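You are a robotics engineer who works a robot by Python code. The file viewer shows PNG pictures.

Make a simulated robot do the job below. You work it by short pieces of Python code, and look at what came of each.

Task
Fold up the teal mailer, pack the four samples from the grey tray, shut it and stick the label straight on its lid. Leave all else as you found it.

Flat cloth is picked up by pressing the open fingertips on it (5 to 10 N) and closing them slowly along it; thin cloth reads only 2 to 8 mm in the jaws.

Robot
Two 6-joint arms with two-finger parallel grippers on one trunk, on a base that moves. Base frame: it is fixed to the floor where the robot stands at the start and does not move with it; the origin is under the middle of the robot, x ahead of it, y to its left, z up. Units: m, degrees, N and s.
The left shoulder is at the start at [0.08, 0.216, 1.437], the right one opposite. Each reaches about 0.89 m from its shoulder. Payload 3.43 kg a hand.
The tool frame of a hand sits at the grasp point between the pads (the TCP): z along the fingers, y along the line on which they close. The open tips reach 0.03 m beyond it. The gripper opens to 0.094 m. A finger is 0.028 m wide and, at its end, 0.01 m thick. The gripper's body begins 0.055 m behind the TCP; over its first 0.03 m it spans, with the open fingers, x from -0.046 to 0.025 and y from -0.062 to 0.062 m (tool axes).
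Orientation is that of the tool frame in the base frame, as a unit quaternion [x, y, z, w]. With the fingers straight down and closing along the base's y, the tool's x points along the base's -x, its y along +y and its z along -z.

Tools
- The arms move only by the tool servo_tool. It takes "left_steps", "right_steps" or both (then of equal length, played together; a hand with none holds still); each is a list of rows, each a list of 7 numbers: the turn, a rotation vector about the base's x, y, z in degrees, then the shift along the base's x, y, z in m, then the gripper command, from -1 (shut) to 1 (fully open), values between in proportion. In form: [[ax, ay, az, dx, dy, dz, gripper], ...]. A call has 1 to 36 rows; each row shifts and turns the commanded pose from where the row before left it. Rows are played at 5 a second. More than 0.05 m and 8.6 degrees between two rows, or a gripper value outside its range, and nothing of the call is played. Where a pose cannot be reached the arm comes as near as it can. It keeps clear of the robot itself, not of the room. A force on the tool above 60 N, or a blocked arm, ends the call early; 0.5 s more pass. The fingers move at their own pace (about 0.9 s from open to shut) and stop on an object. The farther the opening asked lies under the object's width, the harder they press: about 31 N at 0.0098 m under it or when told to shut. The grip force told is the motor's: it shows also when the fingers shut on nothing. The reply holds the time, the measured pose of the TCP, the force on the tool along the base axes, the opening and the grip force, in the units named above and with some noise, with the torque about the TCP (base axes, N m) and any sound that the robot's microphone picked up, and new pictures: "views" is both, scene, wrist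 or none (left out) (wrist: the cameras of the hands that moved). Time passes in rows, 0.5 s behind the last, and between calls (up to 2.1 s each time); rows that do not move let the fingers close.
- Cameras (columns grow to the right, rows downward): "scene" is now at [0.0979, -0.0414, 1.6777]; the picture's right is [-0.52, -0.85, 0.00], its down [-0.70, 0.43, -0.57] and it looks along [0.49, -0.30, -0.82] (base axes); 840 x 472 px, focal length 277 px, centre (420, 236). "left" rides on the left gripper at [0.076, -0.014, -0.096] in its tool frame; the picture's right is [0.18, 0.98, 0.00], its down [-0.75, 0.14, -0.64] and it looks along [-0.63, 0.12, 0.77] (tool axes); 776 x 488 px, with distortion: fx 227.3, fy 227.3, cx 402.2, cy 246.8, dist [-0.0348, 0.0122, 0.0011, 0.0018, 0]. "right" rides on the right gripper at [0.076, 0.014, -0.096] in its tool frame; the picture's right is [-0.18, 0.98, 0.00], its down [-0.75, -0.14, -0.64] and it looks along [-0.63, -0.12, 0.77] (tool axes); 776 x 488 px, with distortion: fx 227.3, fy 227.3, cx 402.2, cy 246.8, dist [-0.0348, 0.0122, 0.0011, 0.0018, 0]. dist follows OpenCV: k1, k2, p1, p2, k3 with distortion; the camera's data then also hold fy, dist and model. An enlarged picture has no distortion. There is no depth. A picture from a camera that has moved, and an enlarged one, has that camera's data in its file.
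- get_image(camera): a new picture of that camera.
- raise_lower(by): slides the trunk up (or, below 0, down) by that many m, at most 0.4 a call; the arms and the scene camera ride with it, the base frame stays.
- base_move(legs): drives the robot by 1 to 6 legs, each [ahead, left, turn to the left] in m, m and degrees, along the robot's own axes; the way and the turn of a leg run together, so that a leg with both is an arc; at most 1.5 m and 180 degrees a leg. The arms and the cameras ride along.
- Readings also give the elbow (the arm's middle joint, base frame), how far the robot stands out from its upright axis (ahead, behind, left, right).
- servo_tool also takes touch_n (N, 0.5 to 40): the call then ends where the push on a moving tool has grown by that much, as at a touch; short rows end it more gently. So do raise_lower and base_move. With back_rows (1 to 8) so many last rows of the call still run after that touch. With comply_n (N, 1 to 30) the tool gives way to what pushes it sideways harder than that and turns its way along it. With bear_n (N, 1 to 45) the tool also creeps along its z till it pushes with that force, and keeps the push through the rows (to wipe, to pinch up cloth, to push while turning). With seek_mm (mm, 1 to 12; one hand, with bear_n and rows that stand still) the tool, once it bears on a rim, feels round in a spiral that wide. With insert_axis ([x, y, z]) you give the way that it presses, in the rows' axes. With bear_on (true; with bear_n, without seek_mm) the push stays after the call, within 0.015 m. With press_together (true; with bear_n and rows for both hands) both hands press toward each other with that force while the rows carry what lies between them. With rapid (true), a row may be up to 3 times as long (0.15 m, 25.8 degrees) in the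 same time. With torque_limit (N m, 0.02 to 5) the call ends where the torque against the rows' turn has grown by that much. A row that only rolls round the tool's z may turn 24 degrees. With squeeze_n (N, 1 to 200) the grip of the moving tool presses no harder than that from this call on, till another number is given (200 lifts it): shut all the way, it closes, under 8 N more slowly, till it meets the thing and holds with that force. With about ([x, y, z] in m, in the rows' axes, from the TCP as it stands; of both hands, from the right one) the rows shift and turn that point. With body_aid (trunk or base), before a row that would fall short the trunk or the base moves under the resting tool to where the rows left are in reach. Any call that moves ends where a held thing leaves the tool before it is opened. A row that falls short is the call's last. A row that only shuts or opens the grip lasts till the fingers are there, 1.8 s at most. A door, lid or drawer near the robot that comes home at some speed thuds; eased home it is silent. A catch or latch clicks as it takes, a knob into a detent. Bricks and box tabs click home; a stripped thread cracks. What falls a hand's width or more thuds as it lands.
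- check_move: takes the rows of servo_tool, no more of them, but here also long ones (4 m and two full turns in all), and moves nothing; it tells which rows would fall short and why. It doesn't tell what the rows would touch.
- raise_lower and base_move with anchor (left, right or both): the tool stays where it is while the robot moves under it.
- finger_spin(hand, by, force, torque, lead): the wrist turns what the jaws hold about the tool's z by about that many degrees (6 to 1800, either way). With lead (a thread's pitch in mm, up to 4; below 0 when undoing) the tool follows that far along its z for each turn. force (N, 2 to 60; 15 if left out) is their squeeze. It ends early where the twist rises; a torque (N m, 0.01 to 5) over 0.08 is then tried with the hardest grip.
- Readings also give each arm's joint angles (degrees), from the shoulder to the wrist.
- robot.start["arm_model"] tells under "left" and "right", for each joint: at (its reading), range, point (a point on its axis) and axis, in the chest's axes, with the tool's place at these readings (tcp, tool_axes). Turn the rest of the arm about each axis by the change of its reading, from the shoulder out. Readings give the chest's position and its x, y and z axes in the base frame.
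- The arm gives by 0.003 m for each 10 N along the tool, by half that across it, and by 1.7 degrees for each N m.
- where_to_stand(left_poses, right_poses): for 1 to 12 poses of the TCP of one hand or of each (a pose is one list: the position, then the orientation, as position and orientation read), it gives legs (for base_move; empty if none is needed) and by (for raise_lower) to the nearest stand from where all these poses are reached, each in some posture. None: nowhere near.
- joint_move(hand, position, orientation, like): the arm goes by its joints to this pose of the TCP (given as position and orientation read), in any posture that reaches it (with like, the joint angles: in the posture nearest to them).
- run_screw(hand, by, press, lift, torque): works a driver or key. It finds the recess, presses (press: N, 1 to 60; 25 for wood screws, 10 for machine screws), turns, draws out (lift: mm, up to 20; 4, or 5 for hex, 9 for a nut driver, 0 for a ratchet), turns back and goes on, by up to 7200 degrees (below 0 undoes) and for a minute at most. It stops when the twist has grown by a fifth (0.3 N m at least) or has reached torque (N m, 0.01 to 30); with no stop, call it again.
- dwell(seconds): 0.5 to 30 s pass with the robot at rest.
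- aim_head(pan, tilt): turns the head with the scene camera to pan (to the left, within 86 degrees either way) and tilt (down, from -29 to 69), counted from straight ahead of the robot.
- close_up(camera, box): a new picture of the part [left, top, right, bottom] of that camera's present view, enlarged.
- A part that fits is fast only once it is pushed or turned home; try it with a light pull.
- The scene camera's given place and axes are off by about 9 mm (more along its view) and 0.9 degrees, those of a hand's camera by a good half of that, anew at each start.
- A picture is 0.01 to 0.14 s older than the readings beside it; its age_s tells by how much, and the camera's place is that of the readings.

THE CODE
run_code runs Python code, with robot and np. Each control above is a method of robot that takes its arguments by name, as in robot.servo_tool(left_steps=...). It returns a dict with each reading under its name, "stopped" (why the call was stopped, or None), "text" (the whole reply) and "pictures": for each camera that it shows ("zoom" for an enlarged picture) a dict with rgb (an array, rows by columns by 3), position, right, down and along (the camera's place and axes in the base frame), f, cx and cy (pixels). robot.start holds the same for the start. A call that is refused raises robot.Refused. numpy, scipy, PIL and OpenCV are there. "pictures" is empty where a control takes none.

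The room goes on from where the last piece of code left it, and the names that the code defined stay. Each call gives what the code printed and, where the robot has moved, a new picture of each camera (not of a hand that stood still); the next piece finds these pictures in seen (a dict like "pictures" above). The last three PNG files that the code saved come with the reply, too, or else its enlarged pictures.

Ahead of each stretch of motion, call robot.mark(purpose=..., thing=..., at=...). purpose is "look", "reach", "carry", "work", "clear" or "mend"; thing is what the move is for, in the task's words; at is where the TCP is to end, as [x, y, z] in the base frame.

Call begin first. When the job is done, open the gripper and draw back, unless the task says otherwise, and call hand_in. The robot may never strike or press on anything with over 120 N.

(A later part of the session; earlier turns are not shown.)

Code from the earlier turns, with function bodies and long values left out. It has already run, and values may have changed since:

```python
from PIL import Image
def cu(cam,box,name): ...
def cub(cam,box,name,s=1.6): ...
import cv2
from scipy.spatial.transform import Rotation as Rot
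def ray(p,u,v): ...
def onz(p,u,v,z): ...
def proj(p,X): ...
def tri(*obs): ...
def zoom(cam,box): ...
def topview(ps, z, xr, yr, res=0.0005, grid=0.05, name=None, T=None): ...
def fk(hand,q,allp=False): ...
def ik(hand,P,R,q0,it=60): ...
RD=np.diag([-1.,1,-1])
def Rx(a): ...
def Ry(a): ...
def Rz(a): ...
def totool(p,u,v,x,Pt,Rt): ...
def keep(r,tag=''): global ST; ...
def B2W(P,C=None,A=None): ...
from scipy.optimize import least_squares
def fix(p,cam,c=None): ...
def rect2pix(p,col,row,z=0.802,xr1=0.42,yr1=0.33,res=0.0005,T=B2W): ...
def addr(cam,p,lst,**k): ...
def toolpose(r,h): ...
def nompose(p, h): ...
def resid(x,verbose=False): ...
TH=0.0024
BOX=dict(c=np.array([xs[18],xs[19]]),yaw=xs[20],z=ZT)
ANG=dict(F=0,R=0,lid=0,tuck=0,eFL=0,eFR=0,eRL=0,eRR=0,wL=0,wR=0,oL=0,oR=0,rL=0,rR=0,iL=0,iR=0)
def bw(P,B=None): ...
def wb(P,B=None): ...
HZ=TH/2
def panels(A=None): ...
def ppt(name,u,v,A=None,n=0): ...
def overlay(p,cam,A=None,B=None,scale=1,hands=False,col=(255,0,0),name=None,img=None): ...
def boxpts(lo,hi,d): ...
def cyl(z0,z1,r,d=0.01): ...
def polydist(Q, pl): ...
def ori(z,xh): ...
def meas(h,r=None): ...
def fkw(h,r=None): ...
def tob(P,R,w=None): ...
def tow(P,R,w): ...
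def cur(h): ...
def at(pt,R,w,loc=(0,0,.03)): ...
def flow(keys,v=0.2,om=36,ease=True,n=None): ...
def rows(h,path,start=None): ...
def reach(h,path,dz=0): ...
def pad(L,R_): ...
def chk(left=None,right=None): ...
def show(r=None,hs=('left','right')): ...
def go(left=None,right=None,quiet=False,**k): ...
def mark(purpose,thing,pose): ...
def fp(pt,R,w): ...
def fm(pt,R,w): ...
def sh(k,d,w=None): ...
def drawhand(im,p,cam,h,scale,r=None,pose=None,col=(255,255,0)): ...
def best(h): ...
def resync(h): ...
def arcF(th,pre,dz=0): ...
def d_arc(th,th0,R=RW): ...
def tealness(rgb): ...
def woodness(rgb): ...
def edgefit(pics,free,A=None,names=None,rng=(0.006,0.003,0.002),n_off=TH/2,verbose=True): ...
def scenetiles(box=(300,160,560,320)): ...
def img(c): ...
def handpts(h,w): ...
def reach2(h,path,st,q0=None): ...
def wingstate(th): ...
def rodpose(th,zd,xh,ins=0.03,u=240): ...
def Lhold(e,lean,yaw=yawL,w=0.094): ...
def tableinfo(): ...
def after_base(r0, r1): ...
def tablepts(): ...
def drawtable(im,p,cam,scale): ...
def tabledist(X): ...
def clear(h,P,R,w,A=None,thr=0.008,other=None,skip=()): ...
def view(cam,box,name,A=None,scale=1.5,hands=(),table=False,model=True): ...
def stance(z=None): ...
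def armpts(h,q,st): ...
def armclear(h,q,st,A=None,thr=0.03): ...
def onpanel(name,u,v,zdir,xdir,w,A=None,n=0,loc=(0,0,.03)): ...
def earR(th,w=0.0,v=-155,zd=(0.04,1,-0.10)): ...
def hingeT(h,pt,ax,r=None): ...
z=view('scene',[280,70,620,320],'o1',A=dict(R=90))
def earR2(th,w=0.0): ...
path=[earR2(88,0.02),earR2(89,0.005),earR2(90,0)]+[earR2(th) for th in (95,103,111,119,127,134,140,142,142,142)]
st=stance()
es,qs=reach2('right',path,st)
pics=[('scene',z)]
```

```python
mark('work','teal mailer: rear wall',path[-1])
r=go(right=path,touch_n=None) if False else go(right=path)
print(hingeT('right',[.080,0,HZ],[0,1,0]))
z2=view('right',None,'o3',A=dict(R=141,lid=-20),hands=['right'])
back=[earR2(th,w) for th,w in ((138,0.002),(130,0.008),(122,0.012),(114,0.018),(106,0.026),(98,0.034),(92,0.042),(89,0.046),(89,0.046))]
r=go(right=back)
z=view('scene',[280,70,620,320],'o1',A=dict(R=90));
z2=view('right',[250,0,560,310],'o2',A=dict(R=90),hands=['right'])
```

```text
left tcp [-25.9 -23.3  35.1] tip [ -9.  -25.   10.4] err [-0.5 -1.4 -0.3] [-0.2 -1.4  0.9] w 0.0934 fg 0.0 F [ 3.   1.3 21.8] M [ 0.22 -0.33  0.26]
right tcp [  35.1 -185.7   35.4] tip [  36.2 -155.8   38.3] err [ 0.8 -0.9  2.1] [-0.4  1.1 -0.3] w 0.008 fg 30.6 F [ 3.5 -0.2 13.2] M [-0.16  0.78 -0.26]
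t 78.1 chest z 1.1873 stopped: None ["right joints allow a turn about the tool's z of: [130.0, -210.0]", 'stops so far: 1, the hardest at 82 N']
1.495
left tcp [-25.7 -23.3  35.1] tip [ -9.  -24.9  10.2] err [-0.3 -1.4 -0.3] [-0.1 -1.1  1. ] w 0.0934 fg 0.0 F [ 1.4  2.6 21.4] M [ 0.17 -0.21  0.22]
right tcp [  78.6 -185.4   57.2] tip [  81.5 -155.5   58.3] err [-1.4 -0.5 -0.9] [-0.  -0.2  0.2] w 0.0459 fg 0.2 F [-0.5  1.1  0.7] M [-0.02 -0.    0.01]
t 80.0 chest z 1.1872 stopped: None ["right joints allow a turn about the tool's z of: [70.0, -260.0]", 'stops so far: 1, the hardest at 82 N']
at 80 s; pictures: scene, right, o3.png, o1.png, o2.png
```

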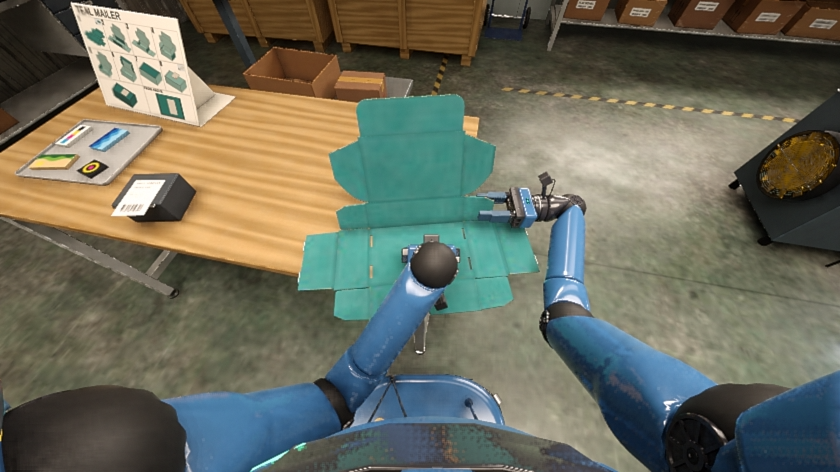

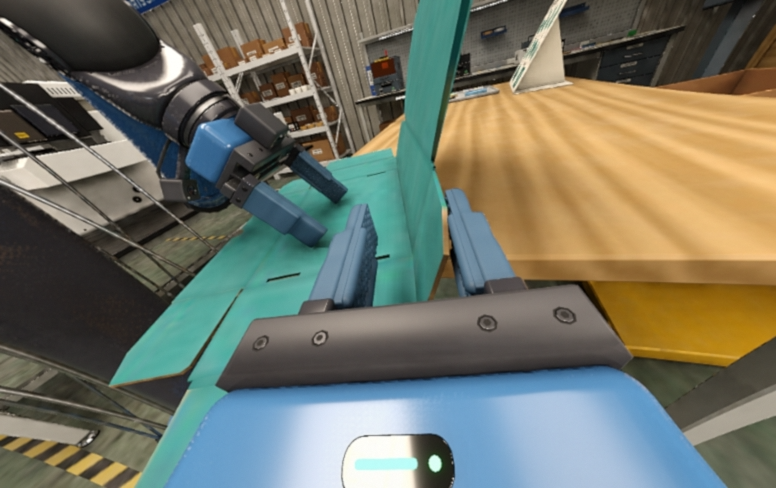

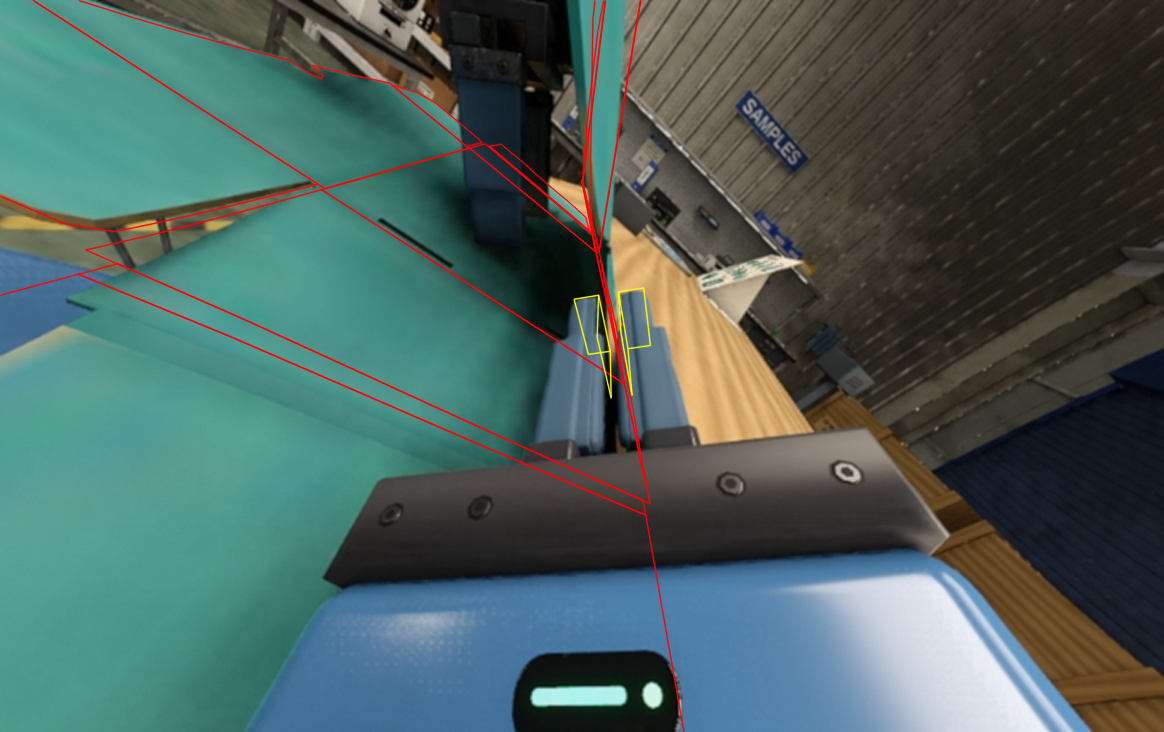

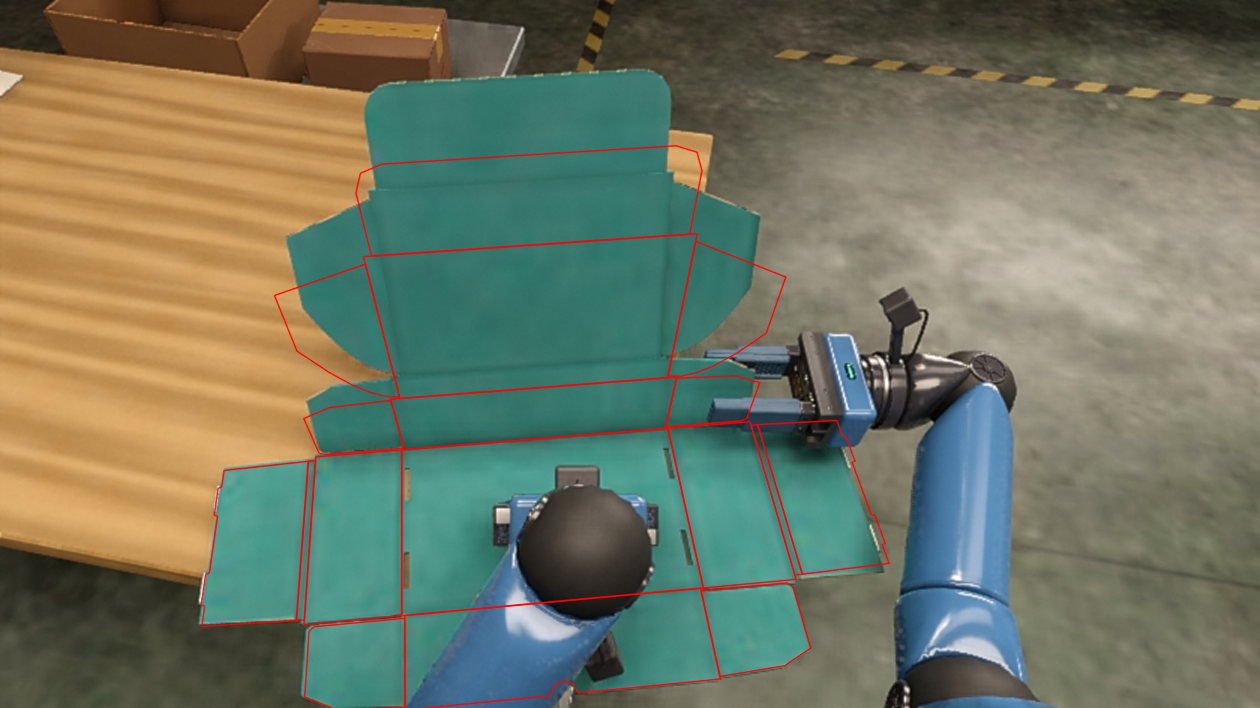

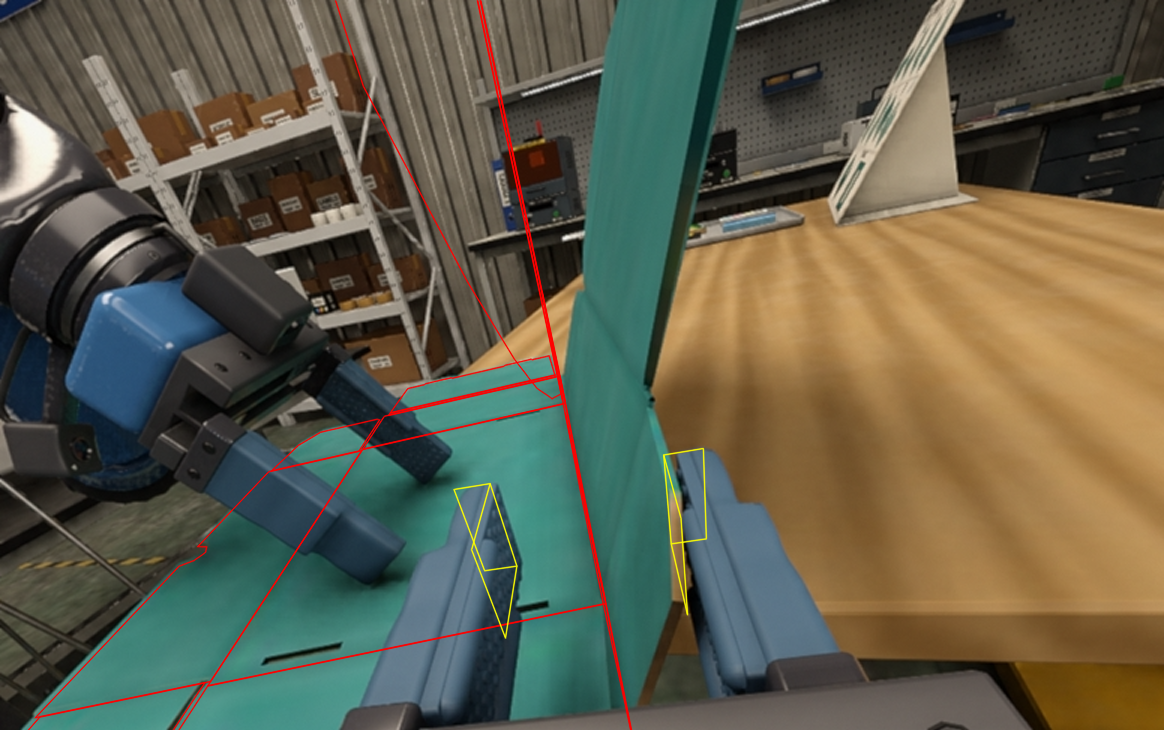

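```python
ANG['R']=72;ANG['lid']=-2
def earpush(e,rho,w,yaw,roll=80,u=136,wall=74,gap=0.0):
    A=dict(R=wall,eRR=e);R=Rz(-yaw)@ori((0.10,1,0.0),(np.cos(np.radians(roll)),0,np.sin(np.radians(roll))))
    return at(ppt('eRR',u,-122.8-rho,A,n=-TH/2-gap),R,w,(0,w/2,.03)),A
seq=[(4,38,.046,0,87,74,.003),(12,47,.042,1,84,75,.002),(26,54,.038,2,81,76,0),(42,56,.036,4,79,76,0),(58,56,.036,6,78,76,0),(74,56,.036,7,77,76,0),(89,56,.036,8,76,75,0),(101,56,.036,8,76,74,0),(106,56,.036,8,76,73,0)]
ps=[earpush(e,rho,w,yaw,roll,wall=wl,gap=g) for e,rho,w,yaw,roll,wl,g in seq]
for p_,A in ps: print(A,(p_[0]*1e3).round(),clear('right',*p_,A=A,thr=0.01,other=cur('left')))
path=[p[0] for p in ps];e_=path[-1]
path+=[sh(e_,d) for d in ([-0.002,-0.012,0.002],[-0.008,-0.035,0.005],[-0.016,-0.055,0.008],[-0.02,-0.062,0.01])]
chk(right=path)
st=stance();es,qs=reach2('right',path,st);print([armclear('right',q,st,dict(eRR=72)) for q in qs[::3]])
print([clear('right',*sh(path[-1],[0,0,d]),A=dict(eRR=72),thr=0.015,other=cur('left')) for d in (0,0.05,0.1,0.15,0.2)])
```

```text
{'R': 74, 'eRR': 4} [  73. -189.   54.] {'fp-eRR': -0.7, 'body-iR': 3.9}
{'R': 75, 'eRR': 12} [  65. -197.   57.] {'fp-eRR': -0.1, 'body-iR': 5.9}
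{'R': 76, 'eRR': 26} [  51. -199.   62.] {'fp-eRR': -1.0, 'body-iR': 9.9}
{'R': 76, 'eRR': 42} [  37. -192.   66.] {'fp-eRR': -0.3}
{'R': 76, 'eRR': 58} [  26. -179.   69.] {'fp-eRR': -0.2}
{'R': 76, 'eRR': 74} [  19. -165.   71.] {'fp-eRR': -0.6}
{'R': 75, 'eRR': 89} [  18. -150.   72.] {'fp-eRR': -0.8}
{'R': 74, 'eRR': 101} [  20. -138.   73.] {'fp-eRR': -0.9}
{'R': 73, 'eRR': 106} [  22. -134.   73.] {'fp-eRR': -1.2}
R 13 {'bad': [], 'lo': array([  16.,    7.,   71.,   91., -109.,   97.]), 'hi': array([ 25.,  23.,  97.,  95., -97., 120.]), 'step': np.float64(6.0)}
every row is in reach
[{'arm-iR': 10}, {'arm-iR': 22}, {'arm-iR': 17}, {'arm-iR': 13}, {}]
[{}, {}, {}, {}, {}]
at 80 s; pictures: scene
```

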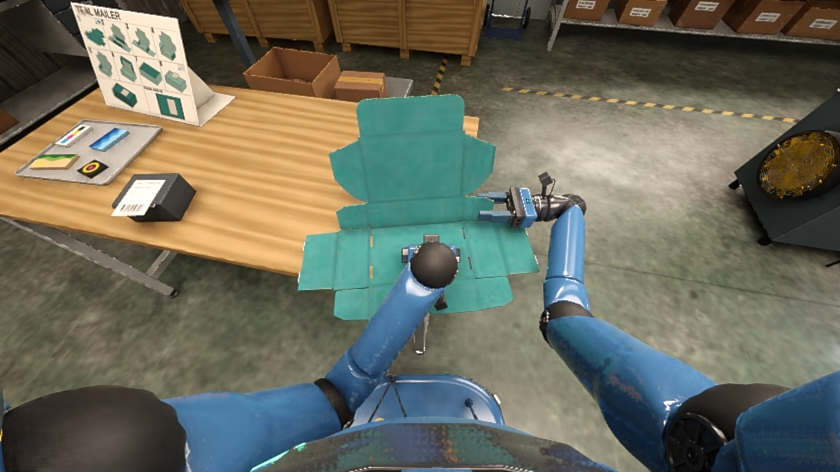

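```python
mark('work','teal mailer: rear right ear',e_)
r=go(right=path)
z=view('scene',[380,160,560,290],'o1',A=dict(eRR=72));
z2=view('right',[250,40,560,310],'o2',A=dict(eRR=72),hands=['right'])
```

```text
left tcp [-25.8 -23.3  35.1] tip [ -9.1 -25.   10.3] err [-0.4 -1.4 -0.3] [-0.2 -1.1  0.9] w 0.0934 fg 0.0 F [ 1.3  1.4 22.8] M [ 0.17 -0.23  0.22]
right tcp [   0.5 -193.9   81.7] tip [   7.5 -164.7   81.7] err [-1.4  1.7 -1.3] [-0.  -0.2  0.2] w 0.0365 fg 0.0 F [1.1 0.1 0.5] M [0.03 0.01 0.  ]
t 83.2 chest z 1.1872 stopped: None ["right joints allow a turn about the tool's z of: [50.0, -290.0]", 'stops so far: 1, the hardest at 82 N']
at 83 s; pictures: scene, right, o1.png, o2.png
```

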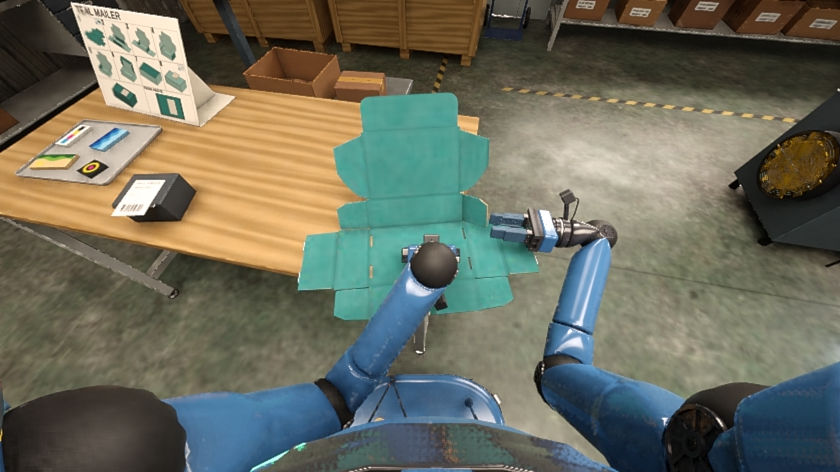

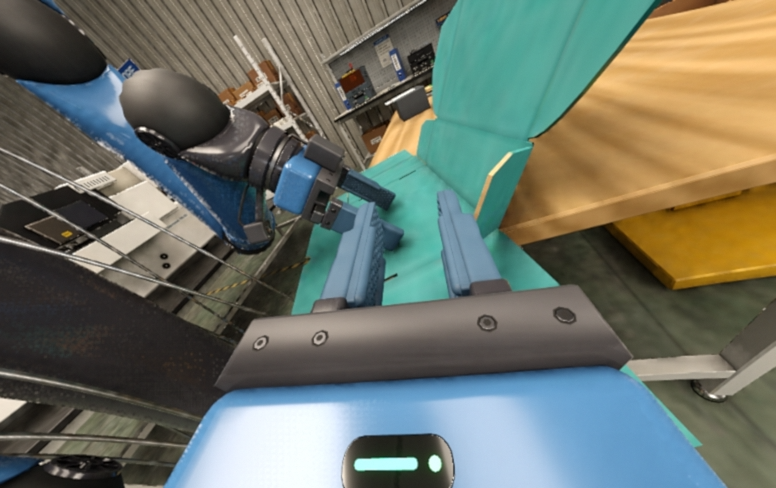

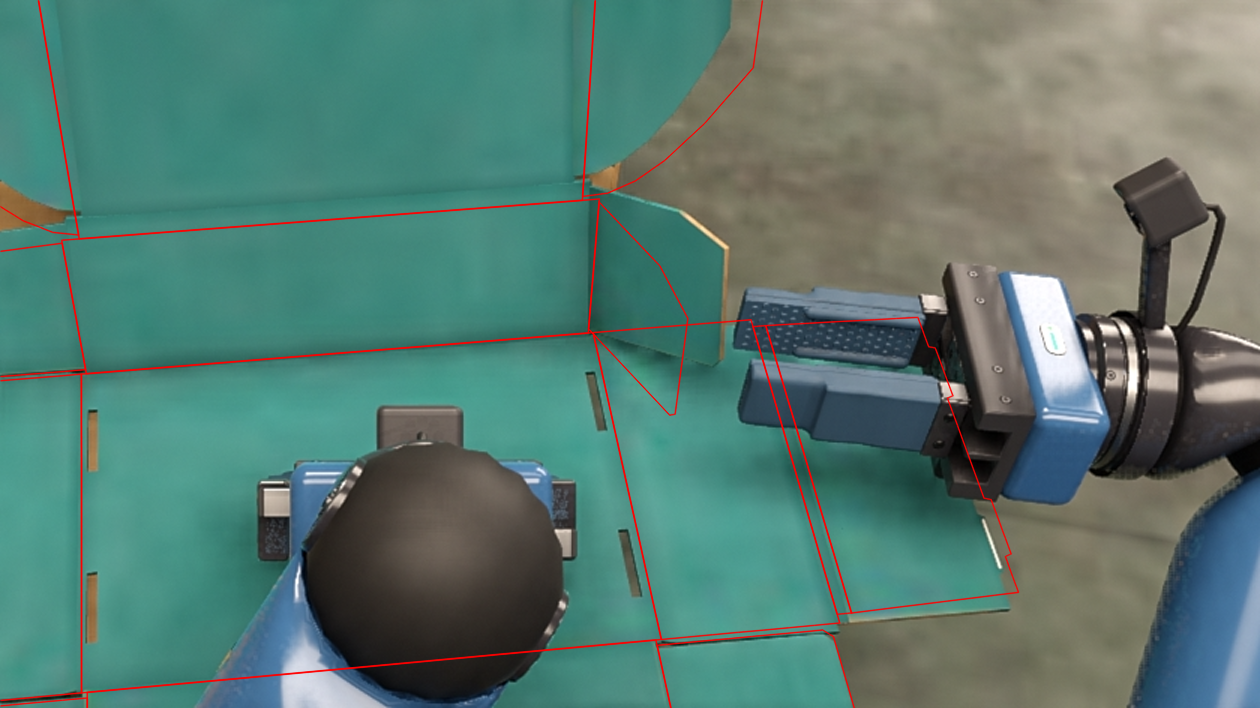

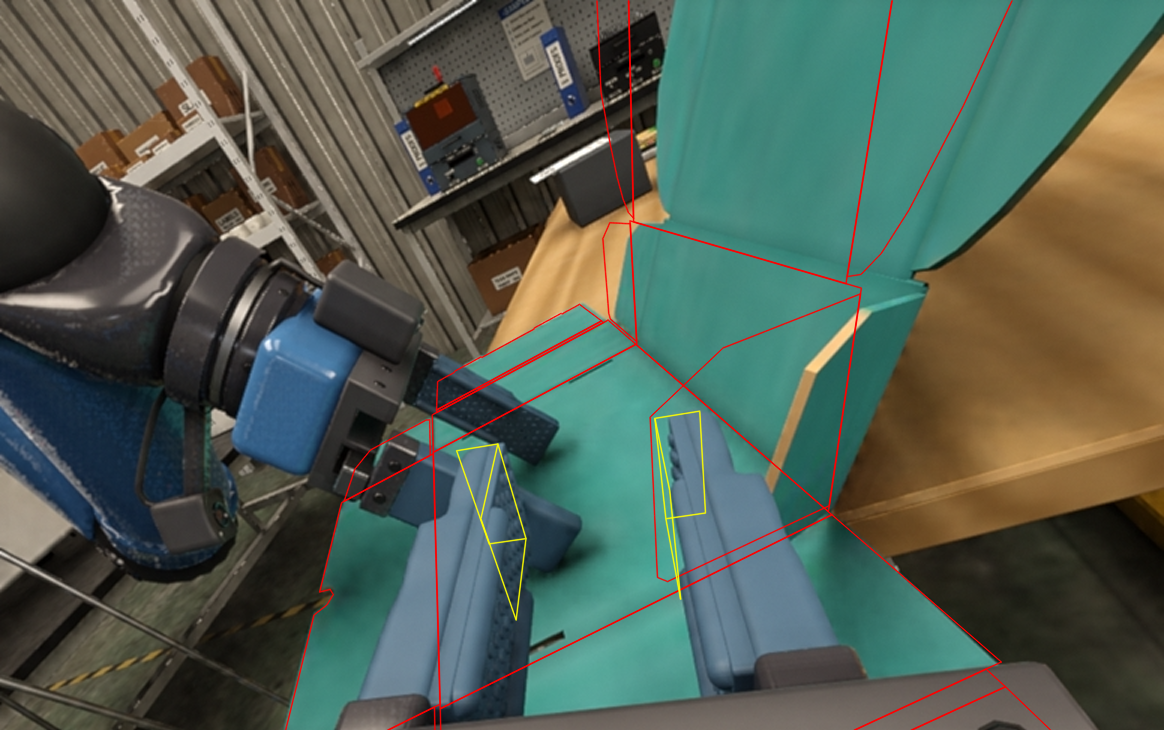

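```python
def ptfit(obs,free,A=None,lines=()):
    """obs: (z,col,row,panel,u,v[,n]) in scaled picture coords"""
    A={**ANG,**(A or {})};B=dict(BOX)
    def un(x):
        A2=dict(A);B2=dict(B);B2['c']=B['c'].copy()
        for n,v in zip(free,x):
            if n=='x':B2['c'][0]+=v/1e3
            elif n=='y':B2['c'][1]+=v/1e3
            elif n=='yaw':B2['yaw']+=v
            elif n=='z':B2['z']+=v/1e3
            else:A2[n]+=v
        return A2,B2
    rs=[ray(fix(o[0],o[0]['cam']),(o[1]+.5)/o[0]['scale']-.5,(o[2]+.5)/o[0]['scale']-.5) for o in obs]
    def res(x):
        A2,B2=un(x);PN=panels(A2);out=[]
        for o,(oo,d) in zip(obs,rs):
            _,R,t=PN[o[3]];X=bw(R@np.array([o[4]/1e3,o[5]/1e3,HZ+(o[6] if len(o)>6 else 0)])+t,B2);e=X-oo;out+=list((e-d*(e@d))*1e3)
        return np.r_[out,x*0.01]
    s=least_squares(res,np.zeros(len(free)));A2,B2=un(s.x)
    print({n:round(float(A2[n] if n in A2 else v),1) for n,v in zip(free,s.x)},'res',np.linalg.norm(s.fun[:3*len(obs)].reshape(-1,3),axis=1).round(1))
    return A2,B2
A2,_=ptfit([(z,684,211,'eRR',153.7,-175.3),(z,726,246,'eRR',141.5,-199.9),(z,722,360,'eRR',88,-199.9),(z2,862,312,'eRR',153.7,-175.3),(z2,812,370,'eRR',141.5,-199.9),(z2,927,284,'R',158.6,-122.8),(z2,668,218,'R',158.6,114.9),(z,1010,610,'iR',-75.3,-286.8),(z,840,630,'oR',-82,-204.3)],['R','eRR','oR','iR'],A=dict(R=60,eRR=50))
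pics=scenetiles((290,85,560,330))
A3,B3=edgefit(pics,['lid','wL','tuck','eRL'],A=A2,rng=(0.02,0.01,0.005,0.003),names=['lid','wL','tuck','eRL'])
print(A3)
view('scene',[280,70,620,330],'o1',A=A3);
```

```text
{'R': 56.4, 'eRR': 51.5, 'oR': -3.6, 'iR': -2.8} res [1.3 0.3 0.6 1.  0.2 1.3 2.6 2.7 2. ]
n [46, 9, 5] med 0.32 {'lid': 2.28, 'wL': -3.43, 'tuck': -4.74, 'eRL': -3.33} c [ 0.4374 -0.6202] yaw -3.59
{'F': 0, 'R': np.float64(56.40153670065851), 'lid': np.float64(0.28047631602202117), 'tuck': np.float64(-4.737700763348268), 'eFL': 0, 'eFR': 0, 'eRL': np.float64(-3.3286233942060393), 'eRR': np.float64(51.48490100785968), 'wL': np.float64(-3.43391651620544), 'wR': 15, 'oL': 0, 'oR': np.float64(-3.616395871068425), 'rL': 0, 'rR': 0, 'iL': 0, 'iR': np.float64(-2.8267794812874527)}
at 83 s; pictures: o1.png
```

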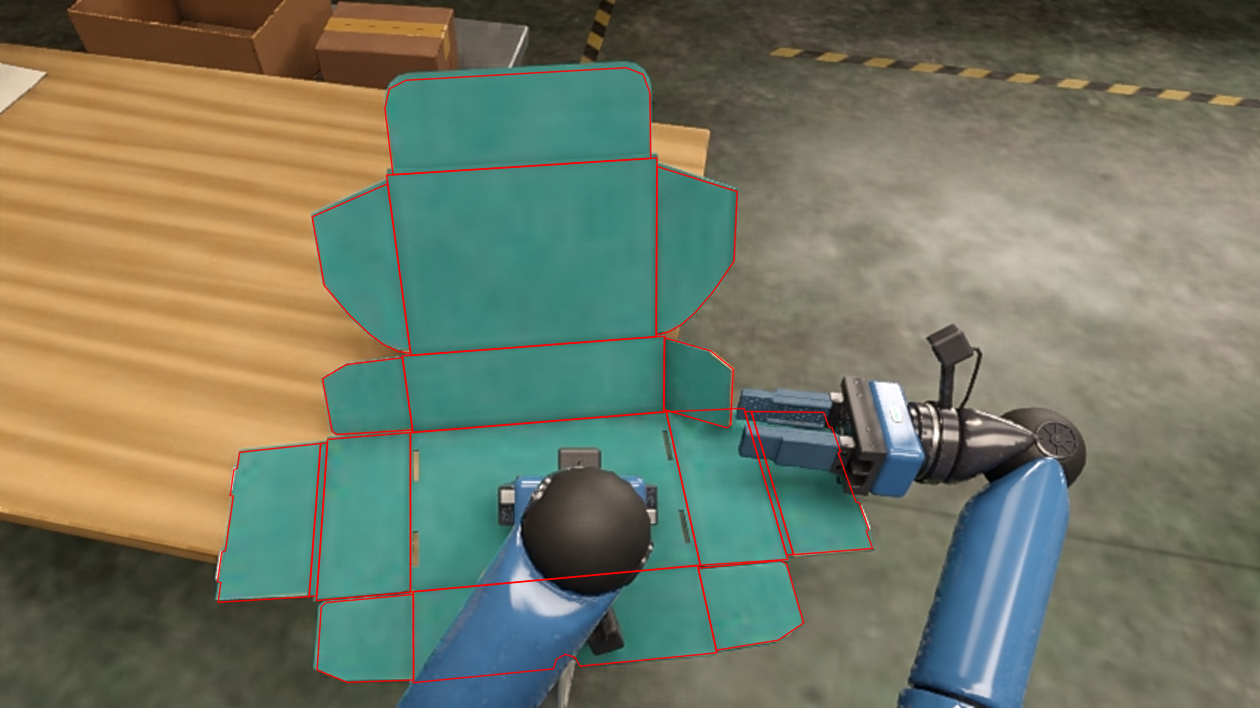

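```python
ANG.update(R=56.4,lid=0,eRR=51.5,oR=-3.6,iR=-2.8)
za=zoom('scene',[380,160,560,290]);zb=zoom('right',[400,80,600,260])
r=keep(robot.dwell(seconds=2))
za2=zoom('scene',[380,160,560,290]);zb2=zoom('right',[400,80,600,260])
def flowmag(a,b):
    f=cv2.calcOpticalFlowFarneback(cv2.cvtColor(a['rgb'],cv2.COLOR_RGB2GRAY),cv2.cvtColor(b['rgb'],cv2.COLOR_RGB2GRAY),None,.5,3,25,3,5,1.2,0);return np.linalg.norm(f,axis=2).max()
print(flowmag(za,za2),flowmag(zb,zb2))
Image.fromarray(np.concatenate([zb['rgb'],zb2['rgb']],1)).save('o1.png')
Image.fromarray(np.clip(np.abs(za['rgb'].astype(int)-za2['rgb'])*3,0,255).astype(np.uint8)).save('o2.png')
```

```text
4.9403563 2.9122224
at 85 s; pictures: scene, o1.png, o2.png
```

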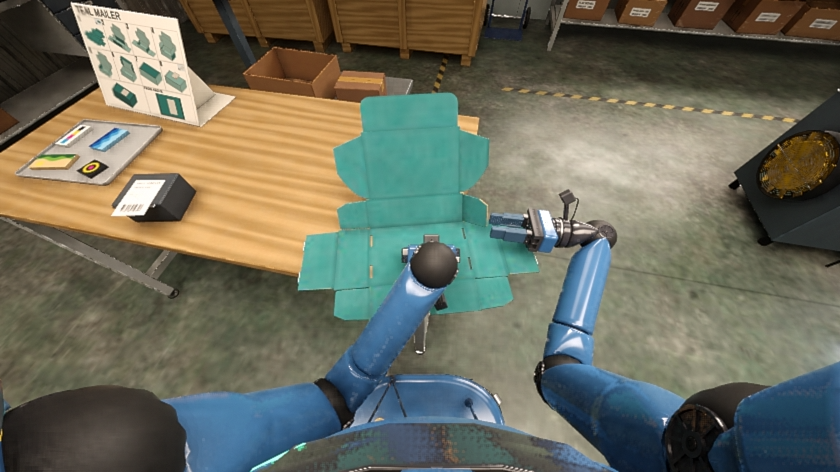

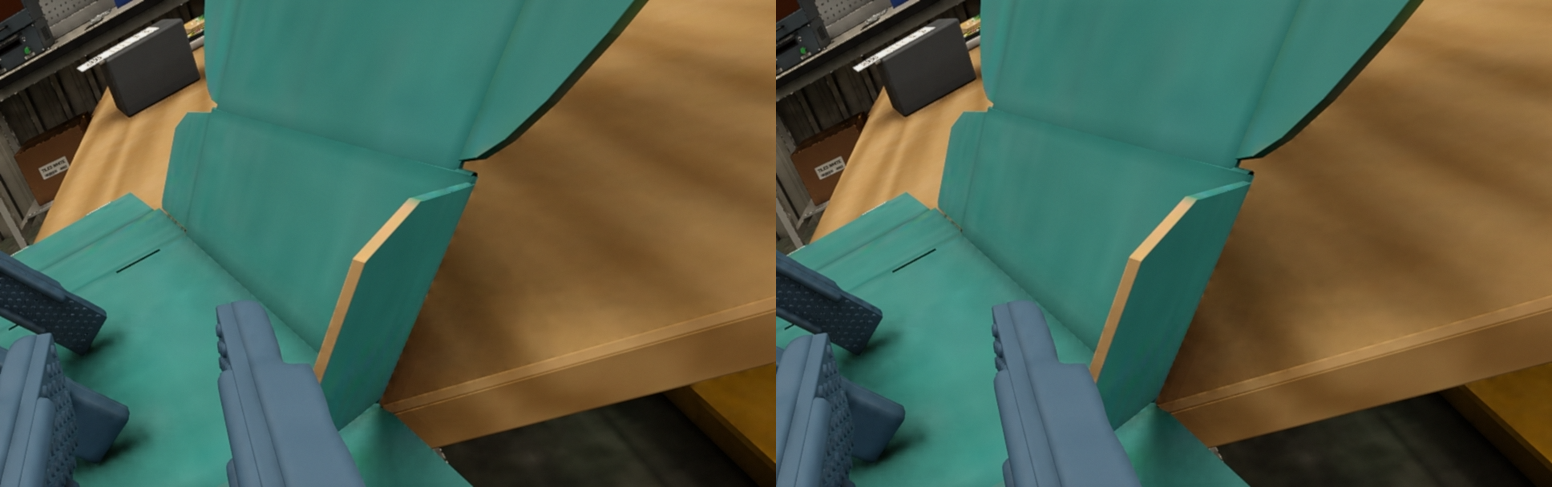

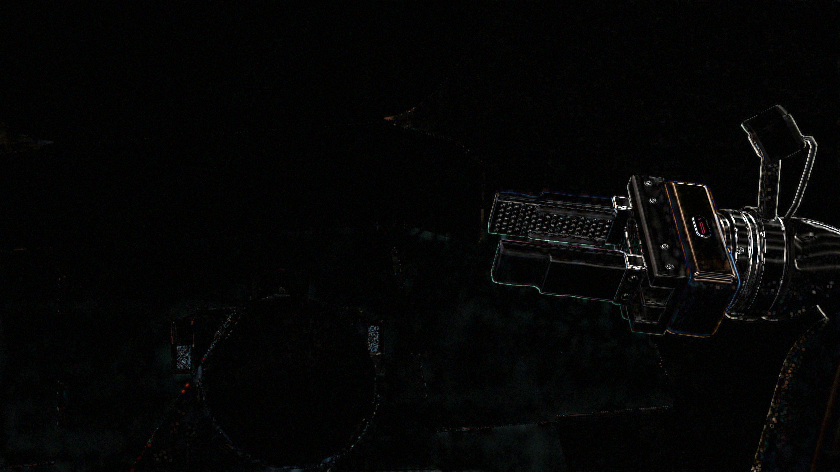

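```python
def pushpose(name,u,v,R,w,A,side=-1,parts=('fp','fm'),loc=(0,0,.03),gap=0.0,h='right'):
    """tool point loc over flat point (u,v) of a panel, shifted along the normal till the fingers just touch its outer (side=-1) or inner (+1) face"""
    pl,Rp,t=panels(A)[name];P=ppt(name,u,v,A)-R@np.array(loc,float)
    hp=handpts(h,w);X=np.concatenate([hp[p] for p in parts])@R.T+P;Q=(X-t)@Rp
    Q0=Q.copy();Q0[:,2]=HZ;m=polydist(Q0,pl)<0.0008
    d=(-side*(Q[m,2]-HZ)).max()+TH/2+gap
    return (P+side*d*Rp[:,2],R,w)
print([clear('right',*sh(cur('right'),[0,0,d]),thr=0.015,other=cur('left')) for d in (0,0.05,0.1,0.15,0.2)])
RFW=ori((0.55,0.5,-0.67),(-0.3,-1,0))
st=stance(1.39)
seq=[(0,12),(6,13),(14,15),(24,17),(35,19),(47,20),(60,20),(75,20),(90,20),(105,20),(120,20),(134,20)]
for RFW in (ori((0.55,0.5,-0.67),(-0.3,-1,0)),ori((0.6,0.35,-0.72),(0,-1,0))):
    ps=[pushpose('F',-159.1+i,-85,RFW,0,dict(F=th)) for th,i in seq]
    es,qs=reach2('right',ps,st,q0=[0,-10,0,110,40,-70,0]);print(es,qs[0],qs[6],qs[-1])
    for (th,i),p_ in zip(seq,ps): print(th,(p_[0]*1e3).round(),clear('right',*p_,A=dict(F=th),other=at([0.02,0.055,0.0035],Ry(-5)@RD,0.094)))
```

```text
[{'fp-eRR': 14.6}, {}, {}, {}, {}]
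[0, 0, 0, 0, 0, 0, 0, 0, 0, 0, 0, 0] [1, -32, 101, 51, -46, -120] [0, -32, 118, 41, -56, -104] [-2, -21, 112, 38, -60, -98]
0 [-164. -100.  -23.] {'fm-F': 0.0, 'fm-eFR': 7.7}
6 [-166. -100.  -11.] {'fm-F': 0.1, 'fm-eFR': 8.0}
14 [-167. -100.    2.] {'fm-F': -0.0}
24 [-166. -100.   18.] {'fm-F': 0.8}
35 [-160. -100.   35.] {'fm-F': -0.0}
47 [-151. -100.   51.] {'fm-F': 0.2, 'fm-eFR': 7.6}
60 [-139. -100.   64.] {'fm-F': 0.0}
75 [-124. -100.   73.] {'fm-F': -0.0}
90 [-109. -100.   78.] {'fm-F': -0.0}
105 [ -94. -100.   79.] {'fp-F': 6.7, 'fm-F': 0.0}
120 [ -79. -100.   76.] {'fp-F': 4.7, 'fm-F': 0.0}
134 [ -66. -100.   69.] {'fp-F': 2.5, 'fm-F': -0.0}
[0, 0, 0, 0, 0, 0, 0, 0, 0, 0, 0, 0] [-16, -34, 105, 27, -32, -105] [-14, -34, 121, 21, -47, -98] [-11, -23, 115, 21, -53, -99]
0 [-165.  -95.  -17.] {'fm-F': 0.5}
6 [-167.  -95.   -6.] {'fm-F': 0.5}
14 [-168.  -95.    8.] {'fm-F': 0.4}
24 [-166.  -95.   23.] {'fm-F': 0.3}
35 [-160.  -95.   38.] {'fm-F': 0.2}
47 [-152.  -95.   53.] {'fm-F': 0.1}
60 [-139.  -95.   66.] {'fm-F': -0.0}
75 [-127.  -95.   75.] {'fm-F': 0.0}
90 [-112.  -95.   80.] {'fp-F': 7.7, 'fm-F': 0.0}
105 [-96. -95.  81.] {'fp-F': 5.8, 'fm-F': 0.0}
120 [-79. -95.  77.] {'fp-F': 3.5, 'fm-F': 0.0}
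134 [-65. -95.  69.] {'fp-F': 1.1, 'fm-F': -0.0}
at 85 s; pictures: none, as the robot has not moved
```

```python
RFW=ori((0.55,0.5,-0.67),(-0.3,-1,0))
f0=pushpose('F',-159.1+12,-85,RFW,0,dict(F=-1),gap=0.003)
mark('reach','teal mailer: front wall',f0)
r=keep(robot.raise_lower(by=0.205,anchor='left'))
resync('left');resync('right');show()
k=cur('left');eL=k[0]+k[1]@[.014,0,.03]
def Lhold2(e,lean,yaw=0,w=0.094): return at(e,Rz(yaw)@Ry(-lean)@RD,w,(.014,0,.03))
LH=Lhold2([0.006,0.055,0.007],5)
Lp=flow([k,Lhold2(eL+[0,0.004,0.012],31,-4),Lhold2([-0.002,0.045,0.018],12,-1),LH],n=13)
kr=cur('right')
Rp=flow([kr,(np.array([-0.13,-0.17,0.15]),Rot.from_matrix([kr[1],RFW]).mean(weights=[.45,.55]).as_matrix(),0.01),sh(f0,[-0.035,-0.01,0.035]),sh(f0,[-0.014,-0.003,0.001]),f0],om=42)
print(len(Rp));Lp=flow([k,Lhold2(eL+[0,0.004,0.012],31,-4),Lhold2([-0.002,0.045,0.018],12,-1),LH],n=len(Rp)-6)
Lp,Rp=pad(Lp,Rp)
for a,b in list(zip(Lp,Rp))[::2]: print(clear('right',*b,other=a,thr=0.01),clear('left',*a,skip=('base',),thr=0.004))
chk(Lp,Rp)
```

```text
left tcp [-25.7 -23.5  35.1] tip [ -9.1 -25.1  10.2] err [0.5 0.1 0. ] [-0.1 -0.8  1. ] w 0.0934 fg 0.0 F [-1.1  4.6 22.9] M [ 0.18 -0.07  0.3 ]
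right tcp [  -0.4 -194.3  286. ] tip [   6.6 -165.1  286. ] err [-0.  -0.1 -0.6] [-0.1 -0.2  0.3] w 0.0365 fg 0.1 F [ 0.3 -0.1  0.8] M [-0.03  0.04  0.02]
t 88.6 chest z 1.3917 stopped: None ['stops so far: 1, the hardest at 82 N']
22
{} {}
{} {}
{} {}
{} {}
{} {}
{} {}
{} {}
{} {}
{} {}
{'fm-F': 9.6} {}
{} {}
L 22 {'bad': [], 'lo': array([-43.,  -3.,  89., -23., -93.,  27.]), 'hi': array([-22.,   8.,  99.,  -2., -70.,  46.]), 'step': np.float64(3.0)}
R 22 {'bad': [(11, 25.7), (12, 51.9), (13, 78.2), (14, 106.0), (15, 137.1), (16, 173.9), (17, 218.7), (18, 271.9), (19, 321.7), (20, 326.7), (21, 342.5)], 'lo': array([   2.,  -40.,   98.,   52., -105.,  122.]), 'hi': array([ 37.,   7., 118.,  94., -46., 172.]), 'step': np.float64(8.0)}
right hand would fall short: row 8, 9, 10, 11, 12, 13, 14, 15, 16, 17, 18, 19, 20 (row 8: the arm would meet the robot's body; short by 0.003 m and 1.0 degrees; another posture of the arm reaches the last pose; with body_aid the robot looks for a place from which the rows are in reach)
at 89 s; pictures: scene, right
```

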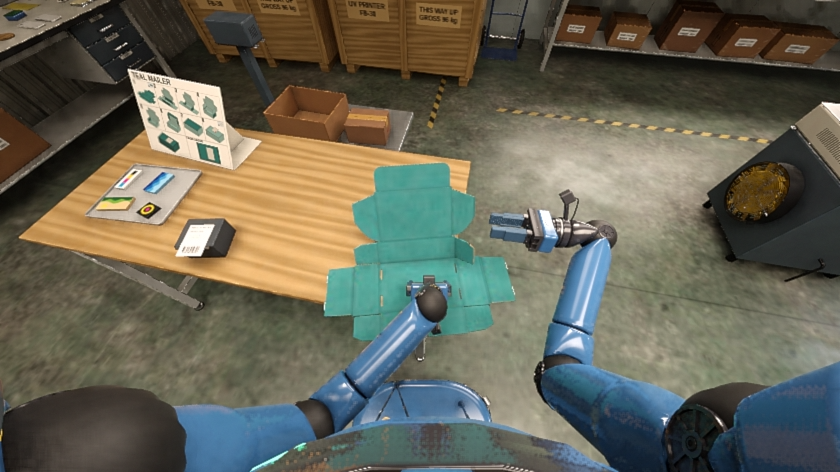

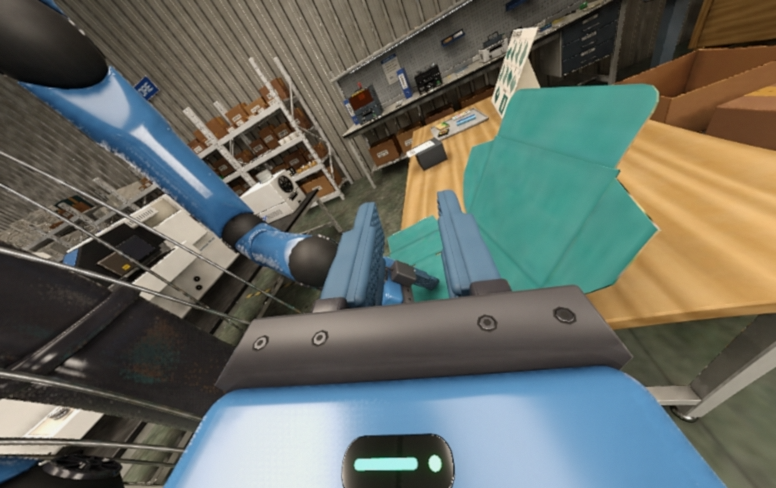

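```python
RFW=ori((0.58,0.42,-0.70),(0.0,1,0))
seq=[(0,12),(6,13),(14,15),(24,17),(35,19),(47,20),(60,20),(75,20),(90,20),(105,20),(120,20),(134,20)]
f0=pushpose('F',-159.1+12,-85,RFW,0,dict(F=-1),gap=0.003)
def mixR(a,b,t): return (Rot.from_rotvec(Rot.from_matrix(b@a.T).as_rotvec()*t)*Rot.from_matrix(a)).as_matrix()
Rp=flow([kr,(np.array([-0.075,-0.125,0.19]),mixR(kr[1],RFW,0.7),0.01),sh(f0,[-0.025,-0.005,0.05]),sh(f0,[-0.013,-0.003,0.002]),f0],om=42)
Lp=flow([k,Lhold2(eL+[0,0.004,0.012],31,-4),Lhold2([-0.002,0.045,0.018],12,-1),LH],n=10)
Lp,Rp=pad(Lp,Rp)
for a,b in list(zip(Lp,Rp))[::2]: print(clear('right',*b,other=a,thr=0.01),clear('left',*a,skip=('base',),thr=0.004))
ps=[pushpose('F',-159.1+i,-85,RFW,0,dict(F=th)) for th,i in seq]
chk(Lp,Rp+ps)
for (th,i),p_ in zip(seq,ps): print(th,(p_[0]*1e3).round(),clear('right',*p_,A=dict(F=th),other=LH),clear('left',*LH,A=dict(F=th),skip=('base',),thr=0.02))
```

```text
{} {}
{} {}
{} {}
{} {}
{} {}
{} {}
{} {}
{} {}
L 28 {'bad': [], 'lo': array([-43.,  -3.,  89., -22., -93.,  27.]), 'hi': array([-22.,   8.,  99.,  -2., -71.,  46.]), 'step': np.float64(4.0)}
R 28 {'bad': [], 'lo': array([  -7.,  -40.,   98.,   30., -106.,   53.]), 'hi': array([ 25.,   8., 128.,  92., -37., 118.]), 'step': np.float64(11.0)}
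every row is in reach
0 [-164.  -98.  -18.] {'fp-F': 0.5, 'fp-eFR': 5.6} {'fp-table': 7.0, 'fp-oL': 14.0, 'fm-table': 7.0}
6 [-167.  -98.   -6.] {'fp-F': 0.3, 'fp-eFR': 7.2} {'fp-table': 7.0, 'fp-oL': 14.0, 'fm-table': 7.0}
14 [-167.  -98.    7.] {'fp-F': 0.4} {'fp-table': 7.0, 'fp-oL': 14.0, 'fm-table': 7.0}
24 [-165.  -98.   22.] {'fp-F': 0.6} {'fp-table': 7.0, 'fp-oL': 14.0, 'fm-table': 7.0}
35 [-160.  -98.   37.] {'fp-F': 0.3} {'fp-table': 7.0, 'fp-oL': 14.0, 'fm-table': 7.0}
47 [-151.  -98.   52.] {'fp-F': 0.1} {'fp-table': 7.0, 'fp-oL': 14.0, 'fm-table': 7.0}
60 [-139.  -98.   65.] {'fp-F': 0.0} {'fp-table': 7.0, 'fp-oL': 14.0, 'fm-table': 7.0}
75 [-126.  -98.   74.] {'fp-F': 0.0} {'fp-table': 7.0, 'fp-oL': 14.0, 'fm-table': 7.0}
90 [-112.  -98.   79.] {'fp-F': -0.0, 'fm-F': 7.7} {'fp-table': 7.0, 'fp-oL': 14.0, 'fm-table': 7.0}
105 [-96. -98.  80.] {'fp-F': 0.0, 'fm-F': 5.8} {'fp-table': 7.0, 'fp-oL': 14.0, 'fm-table': 7.0}
120 [-80. -98.  77.] {'fp-F': 0.0, 'fm-F': 3.5} {'fp-table': 7.0, 'fp-oL': 14.0, 'fm-table': 7.0}
134 [-66. -98.  69.] {'fp-F': 0.0, 'fm-F': 1.1} {'fp-table': 7.0, 'fp-oL': 14.0, 'fm-table': 7.0}
at 89 s; pictures: scene
```

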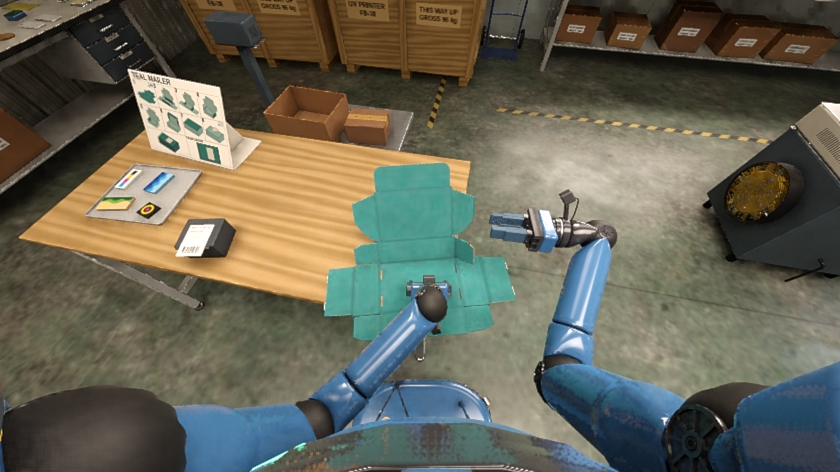

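```python
LH=Lhold2([0.006,0.055,0.013],5)
Lp=flow([k,Lhold2(eL+[0,0.002,0.018],31,-4),Lhold2([-0.002,0.045,0.024],12,-1),LH],n=11)
mark('reach','teal mailer: front wall',f0)
r=go(Lp,Rp)
resync('left');k=cur('left');e=k[0]+k[1]@[.014,0,.03];print(e*1e3)
tg=Lhold2([0.006,0.055,0.002],5)
r=go(left=[tg]*5,bear_n=26,insert_axis=[0,0,-1],bear_on=True)
pics=scenetiles((310,160,530,345))
A2,B2=edgefit(pics,['x','y','yaw'],rng=(0.008,0.005,0.003),names=['base','oL','iL','rL','F','eFL','eFR'])
view('scene',[300,150,550,350],'o1');view('right',[250,60,560,310],'o2',hands=['right'],table=True);
```

```text
left tcp [18.9 55.2 34.2] tip [21.5 55.2  4.3] err [ 1.5  0.2 -9.9] [ 0.  -0.   0.3] w 0.0937 fg 0.0 F [-1.6 -1.2  3.3] M [-0.2   0.13 -0.06]
right tcp [-159.   -97.7  -23.7] tip [-141.7  -85.1  -44.7] err [ 4.7 -0.1 -0.6] [-0.2 -0.   0.1] w 0.0002 fg 24.3 F [0.5 0.3 0.2] M [-0.01 -0.01 -0.01]
t 93.0 chest z 1.3915 stopped: None ["left joints allow a turn about the tool's z of: [200.0, -140.0]", "right joints allow a turn about the tool's z of: [110.0, -230.0]", 'stops so far: 1, the hardest at 82 N']
[ 7.4919 54.9156  3.4191]
left tcp [18.8 54.8 33.7] tip [21.5 54.8  3.8] err [0. 0. 0.] [ 0.  -0.3  0.3] w 0.0937 fg 0.0 F [ 0.2  2.2 26.9] M [ 0.05  0.29 -0.03]
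right tcp [-161.8  -98.2  -23.6] tip [-144.4  -85.7  -44.6] err [ 1.9 -0.6 -0.5] [-0.2 -0.2  0.2] w 0.0002 fg 24.2 F [ 0.7  0.4 -0.2] M [ 0.01 -0.01  0.02]
t 94.2 chest z 1.3921 stopped: None ["left joints allow a turn about the tool's z of: [200.0, -140.0]", 'stops so far: 1, the hardest at 82 N']
n [32] med 0.22 {'x': 6.05, 'y': -2.86, 'yaw': 1.15} c [ 0.4435 -0.623 ] yaw -2.44
at 94 s; pictures: scene, right, left, o1.png, o2.png
```

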